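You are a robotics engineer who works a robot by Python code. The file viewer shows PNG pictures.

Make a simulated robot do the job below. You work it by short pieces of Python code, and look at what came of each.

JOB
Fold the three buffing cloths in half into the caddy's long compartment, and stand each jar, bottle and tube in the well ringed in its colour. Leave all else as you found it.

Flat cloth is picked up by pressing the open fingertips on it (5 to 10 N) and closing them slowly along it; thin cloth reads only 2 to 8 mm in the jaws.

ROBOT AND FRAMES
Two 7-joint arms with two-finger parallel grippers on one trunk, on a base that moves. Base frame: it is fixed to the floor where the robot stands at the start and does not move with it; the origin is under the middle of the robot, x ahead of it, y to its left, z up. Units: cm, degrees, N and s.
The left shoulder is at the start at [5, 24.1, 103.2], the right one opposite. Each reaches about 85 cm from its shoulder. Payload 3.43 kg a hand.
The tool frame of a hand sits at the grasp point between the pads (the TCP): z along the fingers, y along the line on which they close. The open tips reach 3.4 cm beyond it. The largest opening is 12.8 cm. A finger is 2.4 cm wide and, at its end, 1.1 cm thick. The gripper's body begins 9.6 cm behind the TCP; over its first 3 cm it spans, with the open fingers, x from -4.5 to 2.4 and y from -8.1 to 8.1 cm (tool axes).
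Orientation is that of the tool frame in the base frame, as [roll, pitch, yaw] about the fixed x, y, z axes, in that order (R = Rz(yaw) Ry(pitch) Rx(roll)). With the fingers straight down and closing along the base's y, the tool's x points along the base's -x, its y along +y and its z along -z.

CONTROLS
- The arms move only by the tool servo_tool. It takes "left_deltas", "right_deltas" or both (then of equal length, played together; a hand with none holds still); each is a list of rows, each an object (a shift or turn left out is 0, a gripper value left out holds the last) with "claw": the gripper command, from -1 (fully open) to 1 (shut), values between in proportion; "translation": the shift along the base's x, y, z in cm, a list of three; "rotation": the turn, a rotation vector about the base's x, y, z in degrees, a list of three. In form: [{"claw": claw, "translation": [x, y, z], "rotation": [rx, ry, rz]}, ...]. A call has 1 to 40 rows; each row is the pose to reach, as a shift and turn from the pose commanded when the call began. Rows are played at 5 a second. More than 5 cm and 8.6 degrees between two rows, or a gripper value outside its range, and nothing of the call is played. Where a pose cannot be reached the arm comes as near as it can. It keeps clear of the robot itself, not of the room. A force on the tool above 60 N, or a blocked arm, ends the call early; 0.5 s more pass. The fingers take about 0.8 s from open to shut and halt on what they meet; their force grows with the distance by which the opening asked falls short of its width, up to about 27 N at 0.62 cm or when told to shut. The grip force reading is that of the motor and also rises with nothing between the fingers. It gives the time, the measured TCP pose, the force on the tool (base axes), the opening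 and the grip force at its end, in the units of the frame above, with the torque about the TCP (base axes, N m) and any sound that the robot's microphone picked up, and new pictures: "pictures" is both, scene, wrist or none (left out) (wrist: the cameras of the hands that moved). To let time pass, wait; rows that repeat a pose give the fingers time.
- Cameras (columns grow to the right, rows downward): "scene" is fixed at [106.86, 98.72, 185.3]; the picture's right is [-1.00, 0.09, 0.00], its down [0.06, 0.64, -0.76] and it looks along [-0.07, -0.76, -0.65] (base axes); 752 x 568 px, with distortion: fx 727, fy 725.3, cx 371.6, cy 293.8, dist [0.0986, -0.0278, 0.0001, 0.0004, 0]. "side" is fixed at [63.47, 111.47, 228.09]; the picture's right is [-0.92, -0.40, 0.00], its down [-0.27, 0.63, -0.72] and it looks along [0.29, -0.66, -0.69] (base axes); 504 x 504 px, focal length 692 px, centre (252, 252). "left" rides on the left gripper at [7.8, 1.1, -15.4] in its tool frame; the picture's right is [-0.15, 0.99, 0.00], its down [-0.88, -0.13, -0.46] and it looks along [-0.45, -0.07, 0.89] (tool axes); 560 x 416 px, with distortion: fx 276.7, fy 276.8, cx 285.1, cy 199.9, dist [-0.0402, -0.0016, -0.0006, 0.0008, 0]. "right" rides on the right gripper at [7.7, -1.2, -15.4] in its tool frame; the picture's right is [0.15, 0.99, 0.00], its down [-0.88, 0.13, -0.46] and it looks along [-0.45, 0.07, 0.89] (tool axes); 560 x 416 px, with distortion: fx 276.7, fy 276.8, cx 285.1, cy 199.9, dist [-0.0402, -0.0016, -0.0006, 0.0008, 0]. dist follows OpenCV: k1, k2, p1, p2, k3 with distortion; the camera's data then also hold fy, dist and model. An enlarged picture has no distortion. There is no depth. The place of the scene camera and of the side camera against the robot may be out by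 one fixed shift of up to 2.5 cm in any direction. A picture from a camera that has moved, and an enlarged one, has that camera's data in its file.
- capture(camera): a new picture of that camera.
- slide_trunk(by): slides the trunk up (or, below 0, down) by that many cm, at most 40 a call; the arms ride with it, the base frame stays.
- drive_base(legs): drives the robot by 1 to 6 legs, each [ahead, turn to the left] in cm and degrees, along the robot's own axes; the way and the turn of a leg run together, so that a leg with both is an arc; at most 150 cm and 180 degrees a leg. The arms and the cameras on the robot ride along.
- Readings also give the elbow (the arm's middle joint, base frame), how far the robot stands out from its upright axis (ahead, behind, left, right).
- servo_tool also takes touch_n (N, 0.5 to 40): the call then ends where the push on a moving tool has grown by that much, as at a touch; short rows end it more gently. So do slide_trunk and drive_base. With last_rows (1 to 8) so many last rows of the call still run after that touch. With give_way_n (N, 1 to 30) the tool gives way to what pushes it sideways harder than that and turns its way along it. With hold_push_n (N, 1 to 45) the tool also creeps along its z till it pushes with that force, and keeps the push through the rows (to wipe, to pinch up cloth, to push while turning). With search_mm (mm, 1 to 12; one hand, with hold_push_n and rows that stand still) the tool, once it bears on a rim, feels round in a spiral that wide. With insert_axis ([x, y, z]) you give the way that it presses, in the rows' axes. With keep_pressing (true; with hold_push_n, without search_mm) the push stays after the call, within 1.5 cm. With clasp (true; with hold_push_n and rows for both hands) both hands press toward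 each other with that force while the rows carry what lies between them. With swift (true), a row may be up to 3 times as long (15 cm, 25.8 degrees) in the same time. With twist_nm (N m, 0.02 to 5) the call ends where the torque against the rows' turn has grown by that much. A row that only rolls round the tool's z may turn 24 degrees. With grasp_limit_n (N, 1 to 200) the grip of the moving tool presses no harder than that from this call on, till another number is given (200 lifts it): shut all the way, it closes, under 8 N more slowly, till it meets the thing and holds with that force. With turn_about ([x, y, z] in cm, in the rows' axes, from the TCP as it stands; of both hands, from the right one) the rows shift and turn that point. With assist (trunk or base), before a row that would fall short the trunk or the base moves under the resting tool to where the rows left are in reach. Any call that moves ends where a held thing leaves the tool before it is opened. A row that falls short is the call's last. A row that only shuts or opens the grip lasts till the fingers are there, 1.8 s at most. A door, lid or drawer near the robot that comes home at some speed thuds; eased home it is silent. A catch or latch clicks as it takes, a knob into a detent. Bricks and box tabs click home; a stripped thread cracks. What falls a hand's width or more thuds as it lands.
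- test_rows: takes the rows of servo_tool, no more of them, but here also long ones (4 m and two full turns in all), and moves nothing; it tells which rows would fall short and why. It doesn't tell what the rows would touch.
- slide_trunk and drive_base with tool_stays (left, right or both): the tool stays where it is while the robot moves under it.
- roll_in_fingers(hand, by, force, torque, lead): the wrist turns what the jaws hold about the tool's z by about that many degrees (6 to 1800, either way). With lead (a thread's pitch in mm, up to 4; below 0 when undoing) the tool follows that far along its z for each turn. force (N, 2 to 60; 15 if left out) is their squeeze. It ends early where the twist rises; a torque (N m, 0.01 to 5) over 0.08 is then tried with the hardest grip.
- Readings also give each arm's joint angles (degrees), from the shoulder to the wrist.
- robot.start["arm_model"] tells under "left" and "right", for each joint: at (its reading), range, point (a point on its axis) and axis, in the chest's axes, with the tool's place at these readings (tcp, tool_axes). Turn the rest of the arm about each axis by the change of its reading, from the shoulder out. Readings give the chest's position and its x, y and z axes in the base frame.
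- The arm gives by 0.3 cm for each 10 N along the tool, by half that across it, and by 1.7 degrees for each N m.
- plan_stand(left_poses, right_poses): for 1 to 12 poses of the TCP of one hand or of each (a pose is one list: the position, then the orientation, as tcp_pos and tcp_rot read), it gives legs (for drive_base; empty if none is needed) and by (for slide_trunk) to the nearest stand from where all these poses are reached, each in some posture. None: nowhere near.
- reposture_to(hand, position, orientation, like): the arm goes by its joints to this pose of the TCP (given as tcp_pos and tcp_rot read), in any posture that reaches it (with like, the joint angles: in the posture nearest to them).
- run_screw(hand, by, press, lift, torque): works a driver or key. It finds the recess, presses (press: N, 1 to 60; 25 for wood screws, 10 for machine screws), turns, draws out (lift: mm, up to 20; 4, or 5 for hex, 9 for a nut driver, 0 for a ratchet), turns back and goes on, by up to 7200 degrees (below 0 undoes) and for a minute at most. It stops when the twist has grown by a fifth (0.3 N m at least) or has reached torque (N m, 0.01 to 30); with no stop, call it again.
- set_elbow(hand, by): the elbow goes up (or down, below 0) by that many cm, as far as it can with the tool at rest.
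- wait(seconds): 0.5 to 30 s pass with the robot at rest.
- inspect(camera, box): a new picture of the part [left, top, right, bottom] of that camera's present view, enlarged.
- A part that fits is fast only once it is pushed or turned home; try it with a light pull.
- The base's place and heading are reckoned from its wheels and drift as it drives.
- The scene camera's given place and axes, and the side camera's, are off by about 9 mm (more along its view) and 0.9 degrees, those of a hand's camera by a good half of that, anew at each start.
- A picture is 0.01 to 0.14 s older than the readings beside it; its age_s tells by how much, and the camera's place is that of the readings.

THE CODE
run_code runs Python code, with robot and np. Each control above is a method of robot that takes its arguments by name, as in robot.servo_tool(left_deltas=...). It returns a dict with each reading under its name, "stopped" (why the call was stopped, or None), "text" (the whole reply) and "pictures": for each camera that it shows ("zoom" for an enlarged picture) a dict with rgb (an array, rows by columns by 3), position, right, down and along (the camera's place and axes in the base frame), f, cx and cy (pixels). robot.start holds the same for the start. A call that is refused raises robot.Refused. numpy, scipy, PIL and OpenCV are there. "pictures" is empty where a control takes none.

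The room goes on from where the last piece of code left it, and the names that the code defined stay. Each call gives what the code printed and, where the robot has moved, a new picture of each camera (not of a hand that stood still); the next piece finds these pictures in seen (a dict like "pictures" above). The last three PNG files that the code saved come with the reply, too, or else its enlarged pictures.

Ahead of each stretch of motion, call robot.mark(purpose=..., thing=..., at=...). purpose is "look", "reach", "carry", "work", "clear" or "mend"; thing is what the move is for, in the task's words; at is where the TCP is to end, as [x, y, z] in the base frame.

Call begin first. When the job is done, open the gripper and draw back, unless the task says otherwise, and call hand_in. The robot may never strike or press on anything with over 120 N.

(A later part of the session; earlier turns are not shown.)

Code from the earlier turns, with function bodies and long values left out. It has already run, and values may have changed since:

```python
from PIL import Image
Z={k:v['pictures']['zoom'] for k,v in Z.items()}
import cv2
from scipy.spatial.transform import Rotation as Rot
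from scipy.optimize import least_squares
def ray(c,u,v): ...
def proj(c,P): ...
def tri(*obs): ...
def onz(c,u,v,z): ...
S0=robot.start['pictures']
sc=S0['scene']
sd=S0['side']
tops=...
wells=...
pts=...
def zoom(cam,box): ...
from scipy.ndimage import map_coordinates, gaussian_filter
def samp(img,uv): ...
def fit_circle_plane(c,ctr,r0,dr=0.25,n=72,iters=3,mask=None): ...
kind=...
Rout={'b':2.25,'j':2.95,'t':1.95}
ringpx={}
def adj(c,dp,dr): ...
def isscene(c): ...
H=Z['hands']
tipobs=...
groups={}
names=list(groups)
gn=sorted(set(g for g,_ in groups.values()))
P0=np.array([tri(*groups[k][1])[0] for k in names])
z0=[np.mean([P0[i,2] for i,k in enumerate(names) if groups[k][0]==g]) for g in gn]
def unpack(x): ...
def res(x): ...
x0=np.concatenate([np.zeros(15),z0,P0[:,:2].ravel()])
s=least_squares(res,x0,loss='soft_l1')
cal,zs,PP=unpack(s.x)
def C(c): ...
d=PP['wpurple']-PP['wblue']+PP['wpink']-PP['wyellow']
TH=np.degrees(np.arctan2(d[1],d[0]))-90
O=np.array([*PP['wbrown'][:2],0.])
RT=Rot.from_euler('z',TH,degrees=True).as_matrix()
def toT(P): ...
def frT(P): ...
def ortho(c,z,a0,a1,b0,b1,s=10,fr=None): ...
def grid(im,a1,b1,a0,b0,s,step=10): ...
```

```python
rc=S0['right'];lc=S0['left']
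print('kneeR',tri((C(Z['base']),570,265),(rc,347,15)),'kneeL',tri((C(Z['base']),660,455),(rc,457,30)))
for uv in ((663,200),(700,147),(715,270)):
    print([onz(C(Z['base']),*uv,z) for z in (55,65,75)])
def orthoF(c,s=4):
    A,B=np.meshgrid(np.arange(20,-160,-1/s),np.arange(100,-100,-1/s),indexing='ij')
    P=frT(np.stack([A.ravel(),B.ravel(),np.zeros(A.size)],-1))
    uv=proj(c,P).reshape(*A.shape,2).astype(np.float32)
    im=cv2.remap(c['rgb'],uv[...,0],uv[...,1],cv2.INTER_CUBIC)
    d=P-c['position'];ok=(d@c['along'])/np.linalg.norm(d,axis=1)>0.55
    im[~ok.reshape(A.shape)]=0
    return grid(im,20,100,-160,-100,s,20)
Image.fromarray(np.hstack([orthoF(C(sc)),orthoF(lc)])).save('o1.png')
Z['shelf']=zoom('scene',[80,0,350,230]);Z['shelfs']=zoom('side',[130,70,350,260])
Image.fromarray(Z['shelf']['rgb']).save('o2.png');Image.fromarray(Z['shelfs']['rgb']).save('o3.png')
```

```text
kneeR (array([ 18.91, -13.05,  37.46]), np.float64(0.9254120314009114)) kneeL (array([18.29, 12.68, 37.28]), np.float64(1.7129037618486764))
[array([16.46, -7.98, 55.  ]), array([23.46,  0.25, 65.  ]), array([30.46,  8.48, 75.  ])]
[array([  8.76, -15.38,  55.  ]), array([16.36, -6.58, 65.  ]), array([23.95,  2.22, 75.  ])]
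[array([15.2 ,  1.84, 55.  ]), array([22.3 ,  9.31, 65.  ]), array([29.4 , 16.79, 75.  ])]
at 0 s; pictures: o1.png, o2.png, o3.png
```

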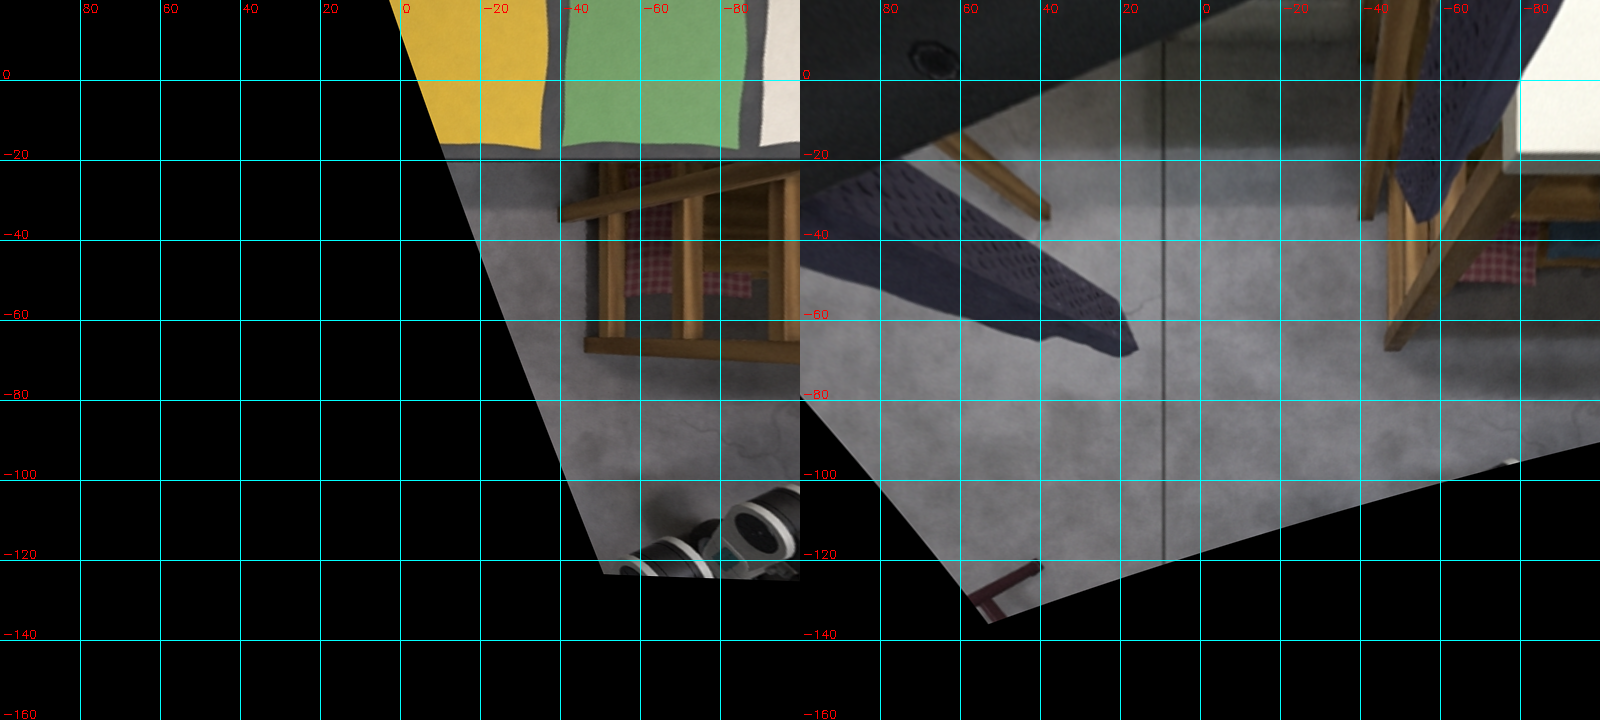

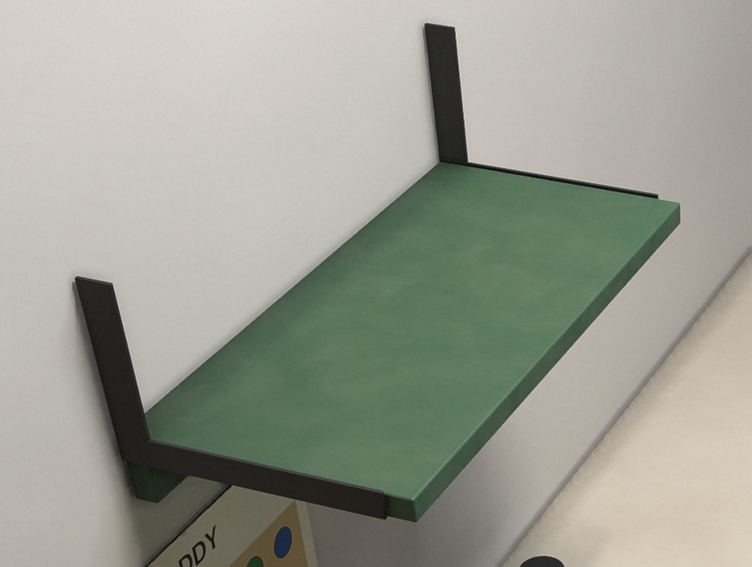

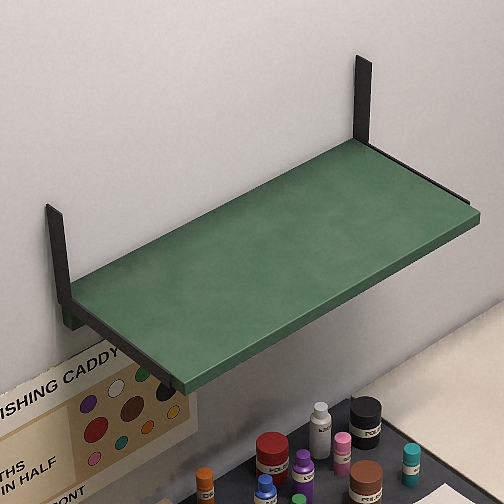

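```python
AM=robot.start['arm_model']
def fk(h,q):
    m=AM[h];R=np.eye(3);t=np.zeros(3);pts=[];axs=[]
    for i in range(7):
        p=np.array(m['point'][i]);a=np.array(m['axis'][i]);a=a/np.linalg.norm(a)
        pts.append(R@p+t);axs.append(R@a)
        Ri=Rot.from_rotvec(a*np.radians(q[i]-m['at'][i])).as_matrix()
        t=R@(p-Ri@p)+t;R=R@Ri
    return R@np.array(m['tcp'])+t, R@np.array(m['tool_axes']).T, np.array(pts),np.array(axs)
def ik(h,p,R,q0,wreg=0.002,iters=80):
    q=np.array(q0,float);lo,hi=np.array(AM[h]['range']).T
    for it in range(iters):
        t,Rt,pts,axs=fk(h,q)
        e=np.concatenate([p-t,20*Rot.from_matrix(R@Rt.T).as_rotvec()])
        if np.linalg.norm(e)<0.02: break
        J=np.vstack([np.cross(axs,t-pts).T,20*axs.T])
        dq=J.T@np.linalg.solve(J@J.T+2*np.eye(6),e)
        dq=np.degrees(dq);dq*=min(1,15/(abs(dq).max()+1e-9))
        q=np.clip(q+dq,lo+2,hi-2)
    return q,np.linalg.norm(e),pts
def Rtool(head,tilt,xhead):
    """table frame: fingers down, tool x at heading xhead, then leaned by tilt so that the fingers point toward heading head"""
    x=np.array([np.cos(np.radians(xhead)),np.sin(np.radians(xhead)),0]);z=np.array([0,0,-1.]);R=np.stack([x,np.cross(z,x),z],1)
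    ax=np.array([np.sin(np.radians(head)),-np.cos(np.radians(head)),0])
    return Rot.from_rotvec(ax*np.radians(tilt)).as_matrix()@R
print(Rtool(0,30,0))
def tochest(st,p,R):
    Rs=Rot.from_euler('z',st[2],degrees=True).as_matrix()
    return Rs.T@(np.array(p,float)-[st[0],st[1],st[3]]),Rs.T@R
poses={'left':[([-23.5,36,83.3],Rtool(0,0,90)),([-23.5,8,83.3],Rtool(0,0,90)),([-23.5,-20,83.3],Rtool(0,0,90)),([-25,-20,100],Rtool(0,0,90)),([2,36,98],Rtool(0,25,90)),([-6,36,86],Rtool(0,30,90))],
'right':[([-23.5,17.5,83.3],Rtool(0,0,-90)),([-23.5,-10.5,83.3],Rtool(0,0,-90)),([-23.5,-38.5,83.3],Rtool(0,0,-90)),([2,17,98],Rtool(0,25,-90)),([-6,17,86],Rtool(0,30,-90)),([4,8,87],Rtool(0,42,0)),([0,-40,86],Rtool(0,42,0)),([-10,-38,86],Rtool(0,42,0)),([-7,8,87],Rtool(0,42,0))]}
for st in ([-60,0,0,110],[-60,5,0,110],[-58,6,0,112],[-60,3,8,112]):
    print(st)
    for h in poses:
        for p,R in poses[h]:
            q0=np.array(AM[h]['at']);q0[6]=60
            pc,Rc=tochest(st,p,R);q,e,pt=ik(h,pc,Rc,q0)
            print('  ',h,p,q.round(0),round(e,2),'reach',round(np.linalg.norm(pt[5]-pt[1]),1),'elbow',pt[3].round(0))
```

```text
[[ 0.87  0.    0.5 ]
 [ 0.   -1.    0.  ]
 [ 0.5   0.   -0.87]]
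[-60, 0, 0, 110]
   left [-23.5, 36, 83.3] [ 101.   79. -108.  120.  -92.   83.  131.] 0.0 reach 33.8 elbow [13. 54.  1.]
   left [-23.5, 8, 83.3] [ 117.   20. -126.  116.  -75.   57.  170.] 1.39 reach 35.5 elbow [32. 33. 13.]
   left [-23.5, -20, 83.3] [ 101.  -21. -109.   63.  -70.   74.  170.] 4.31 reach 54.1 elbow [33. 11.  5.]
   left [-25, -20, 100] [121. -21. -98.  60. -55.  87. 170.] 3.08 reach 54.9 elbow [29. 11. 14.]
   left [2, 36, 98] [105.  53. -96.  80. -93.  75. 118.] 0.01 reach 49.4 elbow [25. 48.  5.]
   left [-6, 36, 86] [  93.   70. -101.  108. -112.   60.  135.] 0.0 reach 39.2 elbow [17. 53.  0.]
   right [-23.5, 17.5, 83.3] [ 110.  -21. -118.   70.  -58.   65.  170.] 2.67 reach 52.2 elbow [ 32. -11.   9.]
   right [-23.5, -10.5, 83.3] [ 120.   23. -129.  119.  -75.   55.  170.] 0.45 reach 34.5 elbow [ 31. -35.  13.]
   right [-23.5, -38.5, 83.3] [ 113.   81. -121.  118.  -91.   81.  126.] 0.0 reach 34.8 elbow [ 11. -54.   2.]
   right [2, 17, 98] [102. -21. -98.  11. -91.  79. 137.] 15.01 reach 61.0 elbow [ 33. -11.   6.]
   right [-6, 17, 86] [  91.  -20.  -99.   57. -115.   77.  170.] 0.69 reach 55.6 elbow [ 33. -12.   0.]
   right [4, 8, 87] [  98.   -9. -115.   63. -115.   61.   86.] 0.0 reach 54.1 elbow [ 35. -18.   4.]
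   right [0, -40, 86] [  99.   69. -113.   99. -119.   41.   46.] 0.0 reach 42.8 elbow [ 18. -52.   1.]
   right [-10, -38, 86] [ 104.   84. -118.  122. -131.   48.   55.] 0.01 reach 33.0 elbow [ 10. -55.   0.]
   right [-7, 8, 87] [ 106.   -6. -116.   90. -118.   70.  108.] 0.01 reach 45.8 elbow [ 35. -19.   7.]
[-60, 5, 0, 110]
   left [-23.5, 36, 83.3] [ 101.   72. -108.  124.  -92.   81.  141.] 0.0 reach 32.4 elbow [16. 53.  1.]
   left [-23.5, 8, 83.3] [ 126.    4. -133.  111.  -60.   46.  170.] 0.06 reach 38.0 elbow [31. 25. 17.]
   left [-23.5, -20, 83.3] [ 85. -21. -91.  49. -94.  88. 170.] 12.76 reach 57.1 elbow [33. 11. -2.]
   left [-25, -20, 100] [115. -21. -91.  46. -65.  94. 170.] 12.52 reach 57.8 elbow [31. 11. 12.]
   left [2, 36, 98] [106.  49. -97.  83. -94.  76. 125.] 0.0 reach 48.4 elbow [26. 46.  6.]
   left [-6, 36, 86] [  94.   64. -101.  111. -115.   63.  144.] 0.0 reach 38.0 elbow [20. 51.  1.]
   right [-23.5, 17.5, 83.3] [ 119.  -19. -125.   83.  -49.   55.  170.] 0.02 reach 48.4 elbow [ 31. -12.  13.]
   right [-23.5, -10.5, 83.3] [ 110.   40. -119.  123.  -85.   69.  168.] 0.01 reach 32.8 elbow [ 29. -42.   8.]
   right [-23.5, -38.5, 83.3] [ 114.   86. -121.  113.  -91.   83.  116.] 0.01 reach 37.1 elbow [  9. -55.   1.]
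   right [2, 17, 98] [ 106.  -21. -106.   30.  -83.   77.  143.] 2.3 reach 60.0 elbow [ 32. -11.   7.]
   right [-6, 17, 86] [  82.   -9.  -87.   71. -129.   86.  170.] 0.13 reach 52.0 elbow [ 35. -17.  -4.]
   right [4, 8, 87] [  99.    0. -114.   73. -118.   61.   88.] 0.01 reach 51.3 elbow [ 36. -23.   4.]
   right [0, -40, 86] [ 100.   72. -114.   93. -110.   37.   33.] 0.02 reach 44.9 elbow [ 16. -53.   1.]
   right [-10, -38, 86] [ 106.   89. -118.  117. -123.   43.   42.] 0.01 reach 35.4 elbow [  7. -55.  -0.]
   right [-7, 8, 87] [ 106.    3. -116.  100. -123.   71.  108.] 0.0 reach 42.5 elbow [ 35. -24.   7.]
[-58, 6, 0, 112]
   left [-23.5, 36, 83.3] [  98.   72. -110.  128.  -96.   79.  145.] 0.0 reach 30.5 elbow [16. 53.  1.]
   left [-23.5, 8, 83.3] [ 130.   -5. -138.  113.  -53.   36.  170.] 0.02 reach 37.2 elbow [30. 20. 18.]
   left [-23.5, -20, 83.3] [  80.  -21.  -89.   51. -101.   90.  170.] 14.06 reach 56.8 elbow [33. 11. -5.]
   left [-25, -20, 100] [117. -21. -96.  50. -59.  88. 170.] 13.0 reach 57.0 elbow [30. 11. 13.]
   left [2, 36, 98] [105.  51. -98.  90. -97.  74. 130.] 0.0 reach 46.0 elbow [25. 47.  5.]
   left [-6, 36, 86] [  92.   65. -102.  115. -120.   62.  149.] 0.0 reach 36.1 elbow [20. 51. -0.]
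   right [-23.5, 17.5, 83.3] [ 123.  -21. -129.   88.  -45.   47.  170.] 0.72 reach 46.5 elbow [ 30. -12.  14.]
   right [-23.5, -10.5, 83.3] [ 108.   42. -120.  127.  -90.   68.  170.] 0.45 reach 30.9 elbow [ 28. -44.   6.]
   right [-23.5, -38.5, 83.3] [ 113.   90. -122.  115.  -94.   81.  115.] 0.01 reach 36.2 elbow [  7. -55.  -0.]
   right [2, 17, 98] [ 110.  -17. -112.   47.  -79.   72.  153.] 0.01 reach 57.6 elbow [ 33. -14.   9.]
   right [-6, 17, 86] [  73.   -7.  -81.   78. -138.   92.  170.] 0.02 reach 50.0 elbow [ 34. -18.  -8.]
   right [4, 8, 87] [  99.    3. -116.   80. -123.   61.   93.] 0.0 reach 49.4 elbow [ 36. -24.   4.]
   right [0, -40, 86] [  99.   75. -116.   95. -113.   34.   34.] 0.0 reach 44.0 elbow [ 15. -54.   1.]
   right [-10, -38, 86] [ 105.   93. -121.  118. -126.   41.   42.] 0.02 reach 34.7 elbow [  5. -55.  -1.]
   right [-7, 8, 87] [ 104.    4. -117.  104. -126.   72.  113.] 0.01 reach 40.6 elbow [ 35. -25.   6.]
[-60, 3, 8, 112]
   left [-23.5, 36, 83.3] [  97.   60. -108.  115.  -92.   78.  136.] 0.01 reach 36.3 elbow [22. 50.  1.]
   left [-23.5, 8, 83.3] [ 105.    9. -115.  105.  -80.   65.  170.] 0.83 reach 40.3 elbow [35. 27.  7.]
   left [-23.5, -20, 83.3] [ 80. -21. -91.  50. -99.  89. 170.] 17.48 reach 56.9 elbow [33. 11. -5.]
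   left [-25, -20, 100] [114. -21. -90.  49. -66.  91. 168.] 15.7 reach 57.2 elbow [31. 11. 11.]
   left [2, 36, 98] [102.  37. -97.  72. -93.  71. 119.] 0.01 reach 51.6 elbow [31. 41.  5.]
   left [-6, 36, 86] [  91.   53. -101.  101. -114.   58.  139.] 0.0 reach 41.8 elbow [25. 48. -0.]
   right [-23.5, 17.5, 83.3] [ 123.  -20. -134.   86.  -40.   47.  170.] 0.02 reach 47.3 elbow [ 30. -12.  14.]
   right [-23.5, -10.5, 83.3] [ 105.   48. -117.  128.  -92.   71.  170.] 2.27 reach 30.3 elbow [ 27. -46.   5.]
   right [-23.5, -38.5, 83.3] [ 116.  101. -123.  120.  -98.   86.  119.] 0.0 reach 34.0 elbow [  2. -55.  -3.]
   right [2, 17, 98] [ 109.  -12. -113.   45.  -81.   73.  154.] 0.02 reach 57.8 elbow [ 34. -16.   9.]
   right [-6, 17, 86] [  72.   -3.  -77.   76. -141.   94.  170.] 0.02 reach 50.6 elbow [ 34. -20.  -9.]
   right [4, 8, 87] [  98.    8. -116.   80. -123.   64.   95.] 0.0 reach 49.4 elbow [ 36. -27.   4.]
   right [0, -40, 86] [ 104.   85. -120.  101. -119.   37.   40.] 0.0 reach 41.9 elbow [ 10. -55.   0.]
   right [-10, -38, 86] [ 110.  103. -124.  123. -130.   46.   44.] 0.0 reach 32.5 elbow [  0. -55.  -3.]
   right [-7, 8, 87] [ 103.    8. -118.  103. -125.   74.  114.] 0.01 reach 41.0 elbow [ 35. -27.   6.]
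at 0 s; pictures: none, as the robot has not moved
```

```python
def Rcloth(h,roll=12,tilt=0):
    s=1 if h=='left' else -1
    R=Rtool(-90*s,roll,-90*s)     # camera inward, fingers point slightly inward
    return Rot.from_rotvec([0,-np.radians(tilt),0]).as_matrix()@R
print(Rcloth('left',12,25),Rcloth('right',12,25))
def Rof(rpy): return Rot.from_euler('xyz',rpy,degrees=True).as_matrix()
last=robot.start
def rows_from(p0,R0,seq):
    return [{'translation':[float(x) for x in p-p0],'rotation':[float(x) for x in np.degrees(Rot.from_matrix(R@R0.T).as_rotvec())]} for p,R in seq]
def hyp(st,seqs):
    kw={}
    for h,seq in seqs.items():
        sq=[]
        for tip,R in seq:
            p=np.array(tip,float)-3.4*R[:,2]
            pc,Rc=tochest(st,p,R);sq.append((pc+np.array(last['chest position']),Rc))
        kw[h+'_deltas']=rows_from(np.array(last[h+'_tcp_pos']),Rof(last[h+'_tcp_rot']),sq)
    return robot.test_rows(**kw)['text']
def clothseq(bc,roll=12):
    o={}
    for h,s in (('left',1),('right',-1)):
        R0=Rcloth(h,roll,0);R1=Rcloth(h,roll,28)
        o[h]=[([-23.4,bc+10.5*s,92],R0),([-23.4,bc+10.5*s,80],R0),([-23.4,bc+10.5*s,98],R0),([-15,26.2+10.5*s,99],R1),([5.5,26.2+10.5*s,98],R1),([5.5,26.2+10.5*s,91],R1),([-4.3,26.2+10.5*s,83],R1),([-10,26.2+10.5*s,93],R1)]
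    return o
for st in ([-58,0,0,110],[-58,3,0,110],[-56,2,0,110]):
    for bc in (26.8,-1.2,-29.2):
        print(st,bc,hyp(st,clothseq(bc)))
```

```text
[[-0.09 -0.91  0.41]
 [-0.98 -0.   -0.21]
 [ 0.19 -0.42 -0.89]] [[-0.09  0.91  0.41]
 [ 0.98 -0.    0.21]
 [ 0.19  0.42 -0.89]]
[-58, 0, 0, 110] 26.8 every row is in reach
[-58, 0, 0, 110] -1.2 every row is in reach
[-58, 0, 0, 110] -29.2 every row is in reach
[-58, 3, 0, 110] 26.8 every row is in reach
[-58, 3, 0, 110] -1.2 every row is in reach
[-58, 3, 0, 110] -29.2 every row is in reach
[-56, 2, 0, 110] 26.8 every row is in reach
[-56, 2, 0, 110] -1.2 every row is in reach
[-56, 2, 0, 110] -29.2 every row is in reach
at 0 s; pictures: scene, side
```

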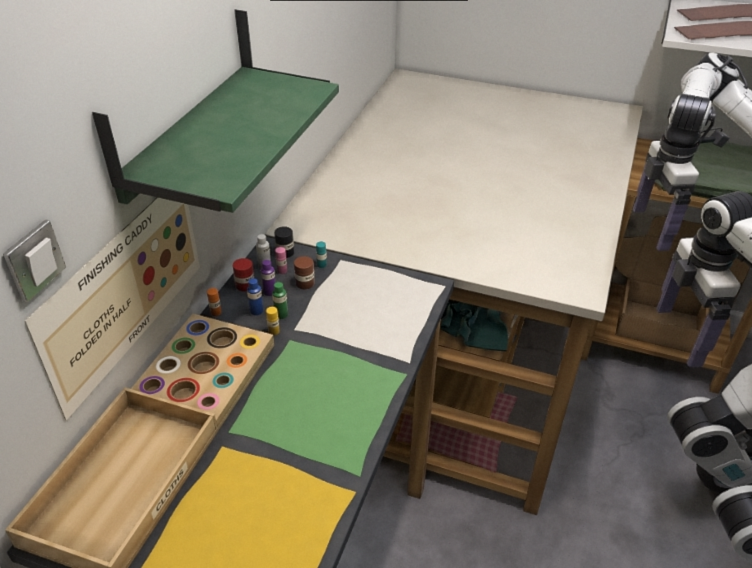

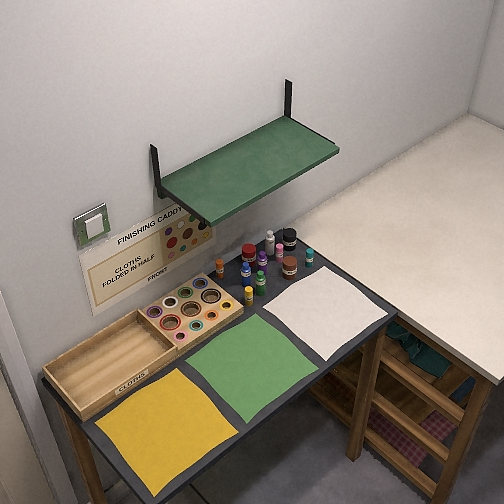

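```python
def clothseq(bc,roll=12,tilt=35):
    o={}
    for h,s in (('left',1),('right',-1)):
        R0=Rcloth(h,roll,0);R1=Rcloth(h,roll,tilt)
        o[h]=[([-23.4,bc+10.5*s,92],R0),([-23.4,bc+10.5*s,80],R0),([-23.4,bc+10.5*s,96],R0),([-15,26.2+10.5*s,97],R1),([5.5,26.2+10.5*s,94],R1),([5.5,26.2+10.5*s,91],R1),([-4.3,26.2+10.5*s,83],R1),([-10,26.2+10.5*s,93],R1)]
    return o
for st in ([-61,2,0,106],[-61,5,0,106],[-59,5,0,103.2],[-59,5,0,108],[-59,8,0,106],[-59,11,0,106],[-59,11,-6,106],[-59,8,-4,106]):
    print(st,[hyp(st,clothseq(bc))[:230] for bc in (26.8,-29.2)])
for roll in (10,8,6,4,0):
    print(roll,hyp([-59,4,0,106],clothseq(26.8,roll))[:300])
```

```text
[-61, 2, 0, 106] ['every row is in reach', 'every row is in reach']
[-61, 5, 0, 106] ['every row is in reach', "left hand would fall short: row 1, 2, 3 (row 1: the arm would meet the robot's body; short by 2.7 cm and 8.0 degrees; another posture of the arm reaches the last pose; with assist the robot looks for a place from which the rows ar"]
[-59, 5, 0, 103.2] ['every row is in reach', "left hand would fall short: row 1, 2, 3 (row 1: the arm would meet the robot's body; short by 2.9 cm and 8.0 degrees; another posture of the arm reaches the last pose; with assist the robot looks for a place from which the rows ar"]
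[-59, 5, 0, 108] ['every row is in reach', "left hand would fall short: row 1, 2, 3 (row 1: the arm would meet the robot's body; short by 2.3 cm and 7.0 degrees; another posture of the arm reaches the last pose; with assist the robot looks for a place from which the rows ar"]
[-59, 8, 0, 106] ['every row is in reach', "left hand would fall short: row 1, 2, 3, 4 (row 1: the arm would meet the robot's body; short by 6.2 cm and 16.0 degrees; another posture of the arm reaches the last pose; with assist the robot looks for a place from which the row"]
[-59, 11, 0, 106] ['every row is in reach', "left hand would fall short: row 1, 2, 3, 4 (row 1: the arm would meet the robot's body; short by 9.7 cm and 23.0 degrees; another posture of the arm reaches the last pose; with assist the robot looks for a place from which the row"]
[-59, 11, -6, 106] ['every row is in reach', "left hand would fall short: row 1, 2, 3, 4 (row 1: the arm would meet the robot's body; short by 5.4 cm and 16.0 degrees; another posture of the arm reaches the last pose; with assist the robot looks for a place from which the row"]
[-59, 8, -4, 106] ['every row is in reach', "left hand would fall short: row 1, 2, 3 (row 1: the arm would meet the robot's body; short by 3.2 cm and 10.0 degrees; another posture of the arm reaches the last pose; with assist the robot looks for a place from which the rows a"]
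10 every row is in reach
8 every row is in reach
6 every row is in reach
4 every row is in reach
0 every row is in reach
at 0 s; pictures: scene, side
```

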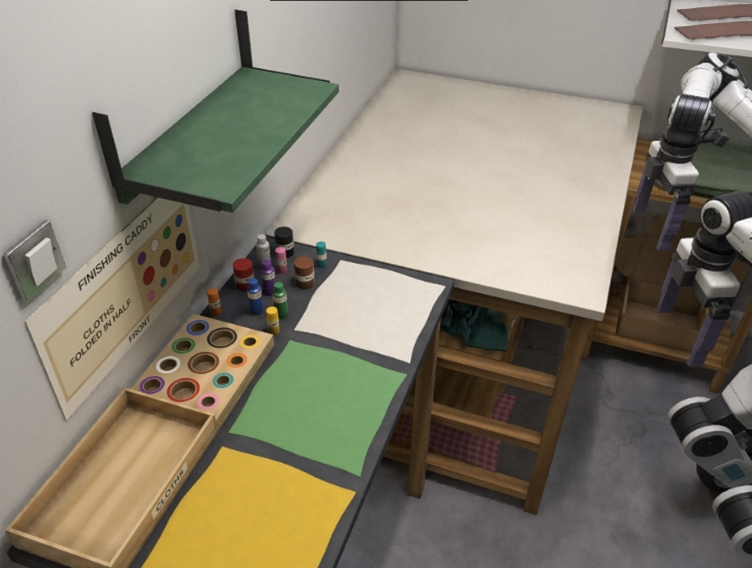

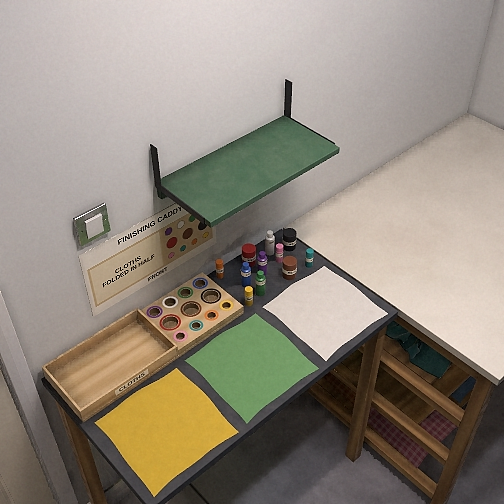

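```python
for st in ([-59,2,0,103.2],[-59,0,0,103.2],[-59,-2,0,103.2],[-61,0,0,103.2],[-57,1,0,103.2],[-59,1,3,103.2],[-59,1,-3,103.2]):
    print(st,[hyp(st,clothseq(bc,8))[:100] for bc in (26.8,-1.2,-29.2)])
st=[-59,1,0,103.2]
R=Rtool(0,42,0)
seq=[([-15,0,95],R),([-6,-20,85],R),([6,-8,86],R),([4,-34,85],R),([6,8,86],R),([6,8,95],R),([-8,-39,85],R),([-5.6,8,86],R),([1.7,-40,85],R)]
print(hyp(st,{'right':seq}))
for tip,R in seq:
    pc,Rc=tochest(st,np.array(tip)-3.4*R[:,2],R);q0=np.array(AM['right']['at']);q0[6]=40
    q,e,pt=ik('right',pc,Rc,q0);print(tip,q.round(0),round(e,2),pt[3].round(0))
def sim(legs,s0):
    x,y,th=s0;out=[]
    for d,t in legs:
        for i in range(50):
            th+=t/100;x+=d/50*np.cos(np.radians(th));y+=d/50*np.sin(np.radians(th));th+=t/100;out.append((x,y,th))
    return np.array(out)
s0=(*toT([0.16,-0.3,0])[:2],-0.1-TH)
for d1,t1 in ((10,45),(15,50),(20,55),(8,45)):
    f=lambda p:sim([(d1,t1),(p[0],0),(p[1],-(s0[2]+t1))],s0)[-1,:2]-[-59,1]
    p=least_squares(f,[30,40]).x;path=sim([(d1,t1),(p[0],0),(p[1],-(s0[2]+t1))],s0)
    print(d1,t1,p,'min dist to bench corner',np.min(np.hypot(path[:,0]+70.5,path[:,1]+45)))
```

```text
[-59, 2, 0, 103.2] ['every row is in reach', 'every row is in reach', "left hand would fall short: row 1, 2, 3 (row 1: the arm would meet the robot's body; short by 1.6 cm"]
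[-59, 0, 0, 103.2] ["right hand would fall short: row 5 (row 5: the arm would meet the robot's body; short by 0.9 cm and ", "right hand would fall short: row 5 (row 5: the arm would meet the robot's body; short by 1.1 cm and ", "right hand would fall short: row 5 (row 5: the arm would meet the robot's body; short by 2.1 cm and "]
[-59, -2, 0, 103.2] ["right hand would fall short: row 5, 6 (row 5: the arm would meet the robot's body; short by 5.1 cm a", "right hand would fall short: row 5, 6 (row 5: the arm would meet the robot's body; short by 5.2 cm a", "right hand would fall short: row 5, 6 (row 5: the arm would meet the robot's body; short by 6.2 cm a"]
[-61, 0, 0, 103.2] ["right hand would fall short: row 5, 6 (row 5: the arm would meet the robot's body; short by 3.1 cm a", "right hand would fall short: row 5, 6 (row 5: the arm would meet the robot's body; short by 3.1 cm a", "left hand would fall short: row 3 (row 3: the arm would meet the robot's body; short by 1.9 cm and 0"]
[-57, 1, 0, 103.2] ['every row is in reach', 'every row is in reach', "left hand would fall short: row 3 (row 3: the arm would meet the robot's body; short by 2.8 cm and 0"]
[-59, 1, 3, 103.2] ['every row is in reach', 'every row is in reach', "left hand would fall short: row 1, 2, 3 (row 1: the arm would meet the robot's body; short by 2.5 cm"]
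[-59, 1, -3, 103.2] ["right hand would fall short: row 5, 6 (row 5: the arm would meet the robot's body; short by 3.1 cm a", "right hand would fall short: row 5, 6 (row 5: the arm would meet the robot's body; short by 3.1 cm a", "right hand would fall short: row 5, 6 (row 5: the arm would meet the robot's body; short by 3.0 cm a"]
right hand would fall short: row 5, 6, 7, 8, 9 (row 5: the arm would meet the other arm; short by 10.9 cm and 0.0 degrees; another posture of the arm reaches the last pose; with assist the robot looks for a place from which the rows are in reach)
[-15, 0, 95] [ 134.   14. -102.  121.  -95.   80.  108.] 0.0 [ 27. -30.  21.]
[-6, -20, 85] [ 112.   55. -111.  128. -124.   70.   82.] 0.01 [ 23. -48.   7.]
[6, -8, 86] [ 109.   24. -110.   94. -115.   64.   80.] 0.01 [ 33. -35.   9.]
[4, -34, 85] [ 107.   64. -109.  102. -113.   54.   47.] 0.01 [ 20. -51.   4.]
[6, 8, 86] [ 109.   -5. -111.   70. -107.   65.   83.] 0.01 [ 34. -20.   9.]
[6, 8, 95] [ 117.   -5. -107.   65.  -98.   70.   74.] 0.0 [ 33. -19.  13.]
[-8, -39, 85] [ 115.   90. -111.  124. -114.   59.   41.] 0.0 [  7. -55.   0.]
[-5.6, 8, 86] [ 117.   -2. -111.   97. -108.   73.  104.] 0.01 [ 33. -21.  13.]
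[1.7, -40, 85] [ 109.   74. -109.  103. -109.   52.   37.] 0.01 [ 15. -53.   3.]
10 45 [17.29 60.46] min dist to bench corner 37.814557365640596
15 50 [ 8.77 64.25] min dist to bench corner 37.50427003970563
20 55 [ 1.2 66.8] min dist to bench corner 36.53542740300263
8 45 [18.01 61.86] min dist to bench corner 38.53960472017663
at 0 s; pictures: scene, side
```

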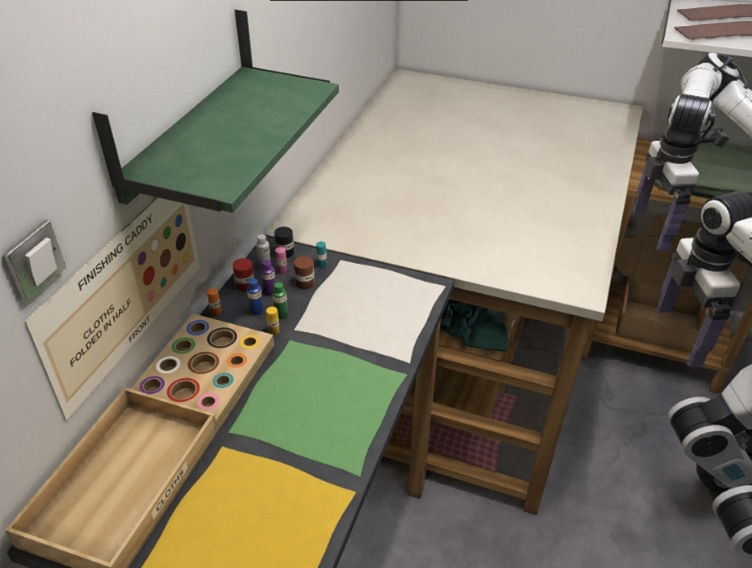

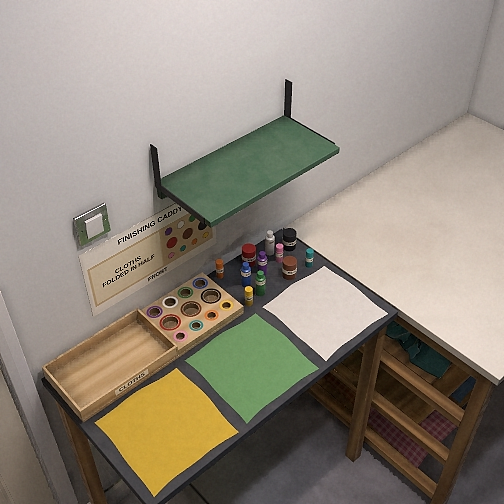

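```python
d1,t1=8,46
f=lambda p:sim([(d1,t1),(p[0],0),(p[1],-(s0[2]+t1))],s0)[-1,:2]-[-58.5,3]
p=least_squares(f,[30,40]).x
legs=[[d1,t1],[float(p[0]),0],[float(p[1]),float(-(s0[2]+t1))]];print(legs)
path=sim(legs,s0);print(np.min(np.hypot(path[:,0]+70.5,path[:,1]+45)))
robot.mark(purpose='reach',thing='buffing cloths',at=[float(x) for x in frT([-15.2,10.8,94.6])])
last=robot.drive_base(legs=legs);print(last['text'])
print(toT([*last['robot x, y, heading'][:2],0]),last['robot x, y, heading'][2]-TH)
```

```text
[[8, 46], [18.911624838758513, 0], [63.06322468291443, -70.31531594266204]]
38.94801228004341
clock: 6.7
left_tcp_pos: [121.83, 18.18, 94.59]
left_tcp_rot: [179.9, 0.0, 156.6]
left_contact_force: [0.3, 0.3, 0.8]
left_ft_torque: [-0.01, 0.08, 0.07]
left_finger_gap: 12.8
left_grasp_force: 0.1
left_joint angles: [109.9, 24.3, -88.1, 94.3, -71.1, 98.5, -108.3]
left_elbow: [122.5, 47.8, 113.2]
right_tcp_pos: [103.41, -8.13, 95.47]
right_tcp_rot: [179.9, -0.1, 156.5]
right_contact_force: [0.6, 0.6, -1.4]
right_ft_torque: [-0.02, 0.1, -0.12]
right_finger_gap: 12.8
right_grasp_force: 0.1
right_joint angles: [125.1, 55.8, -100.4, 115.9, -64.2, 98.4, -119.7]
right_elbow: [78.6, -24.4, 113.9]
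trunk travel left (down, up): [-20.3, 19.8]
robot x, y, heading: [78.67, 28.27, -23.4]
stands out: [48.0, 28.0, 41.0, 55.0]
chest position: [78.97, 28.51, 103.21]
chest axes: [[0.9173, -0.3981, -0.0006], [0.3981, 0.9173, 0.0004], [0.0004, -0.0006, 1.0]]
cut short: leg 3
[-58.85   3.86   0.  ] 1.0153159426620348
at 7 s; pictures: scene, right, left, side
```

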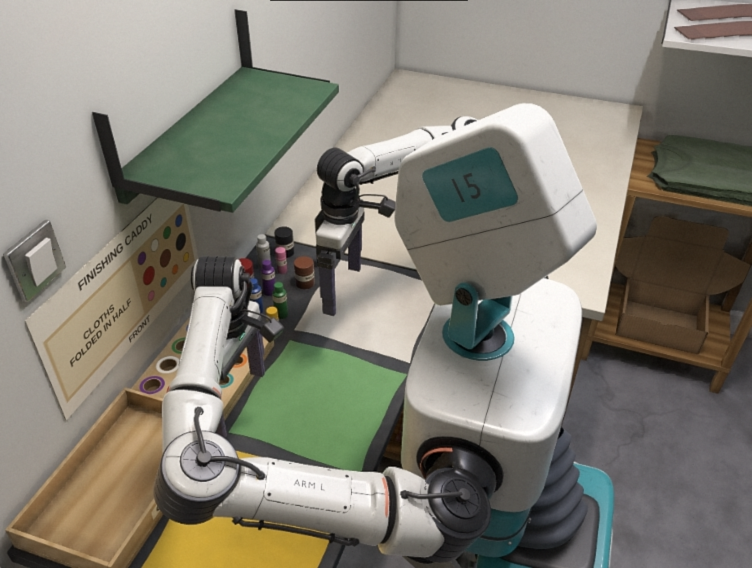

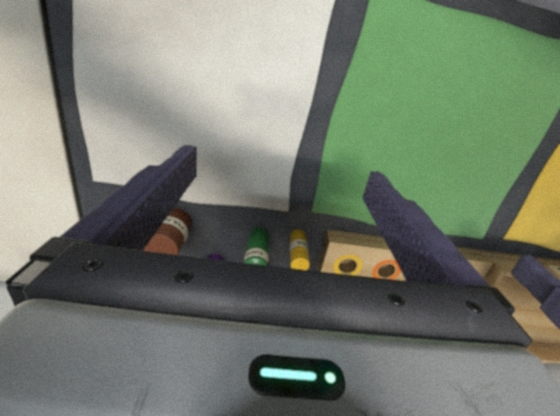

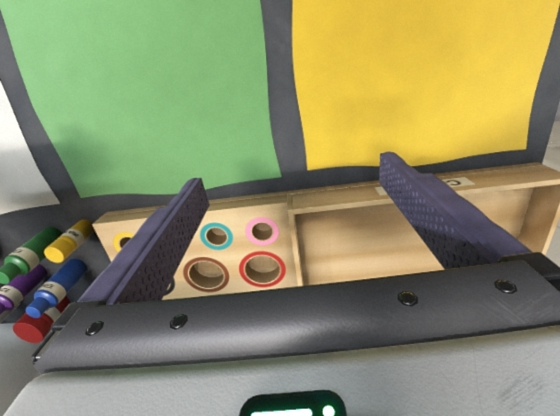

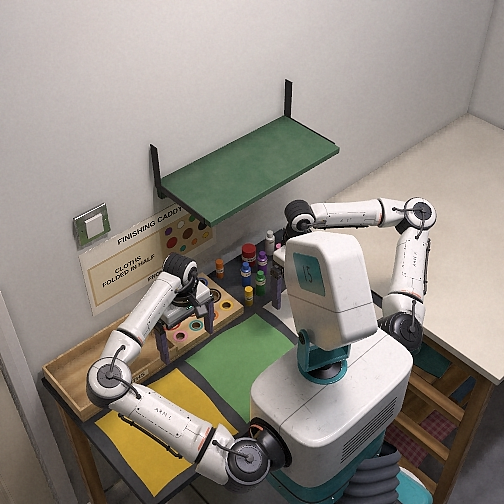

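```python
print(last['stopped'],last.keys())
V1={k:dict(v) for k,v in seen.items()};L1=last
def pose(h,r=None):
    r=r or last
    return np.array(r[h+'_tcp_pos'],float),Rof(r[h+'_tcp_rot'])
def draw(c,P,col=(255,0,0),im=None,sc_=1):
    im=c['rgb'].copy() if im is None else im
    for uv in np.atleast_2d(proj(c,P)):
        if np.all(abs(uv)<5000): cv2.drawMarker(im,(int(round((uv[0]+.5)*sc_-.5)),int(round((uv[1]+.5)*sc_-.5))),col,cv2.MARKER_CROSS,9,1)
    return im
def tipcorners(h,r=None,gap=None):
    r=r or last;p,R=pose(h,r);g=(gap if gap is not None else r[h+'_finger_gap'])/2
    return np.array([p+R@[x,s*(g+y),3.4] for s in(-1,1) for x in(-1.2,1.2) for y in(0,1.1)])
zr=zoom('scene',[295,225,400,320]);zl=zoom('side',[140,280,240,370])
Image.fromarray(np.hstack([draw(C(zr),tipcorners('right'))[:504],draw(C(zl),tipcorners('left'))])).save('o1.png')
allP=np.array([PP[k] for k in names if groups[k][0] in('ring','cloth','rim','topb','topj','topt')])
def up(c,k=2): return cv2.resize(c['rgb'],None,fx=k,fy=k,interpolation=cv2.INTER_CUBIC)
Image.fromarray(draw(V1['left'],np.vstack([allP,tipcorners('left')]),im=up(V1['left']),sc_=2)).save('o2.png')
Image.fromarray(draw(V1['right'],np.vstack([allP,tipcorners('right')]),im=up(V1['right']),sc_=2)).save('o3.png')
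```

```text
None dict_keys(['stopped', 'text', 'clock', 'left_tcp_pos', 'left_tcp_rot', 'left_contact_force', 'left_ft_torque', 'left_finger_gap', 'left_grasp_force', 'left_joint angles', 'left_elbow', 'right_tcp_pos', 'right_tcp_rot', 'right_contact_force', 'right_ft_torque', 'right_finger_gap', 'right_grasp_force', 'right_joint angles', 'right_elbow', 'trunk travel left (down, up)', 'robot x, y, heading', 'stands out', 'chest position', 'chest axes', 'cut short', 'pictures'])
at 7 s; pictures: o1.png, o2.png, o3.png
```

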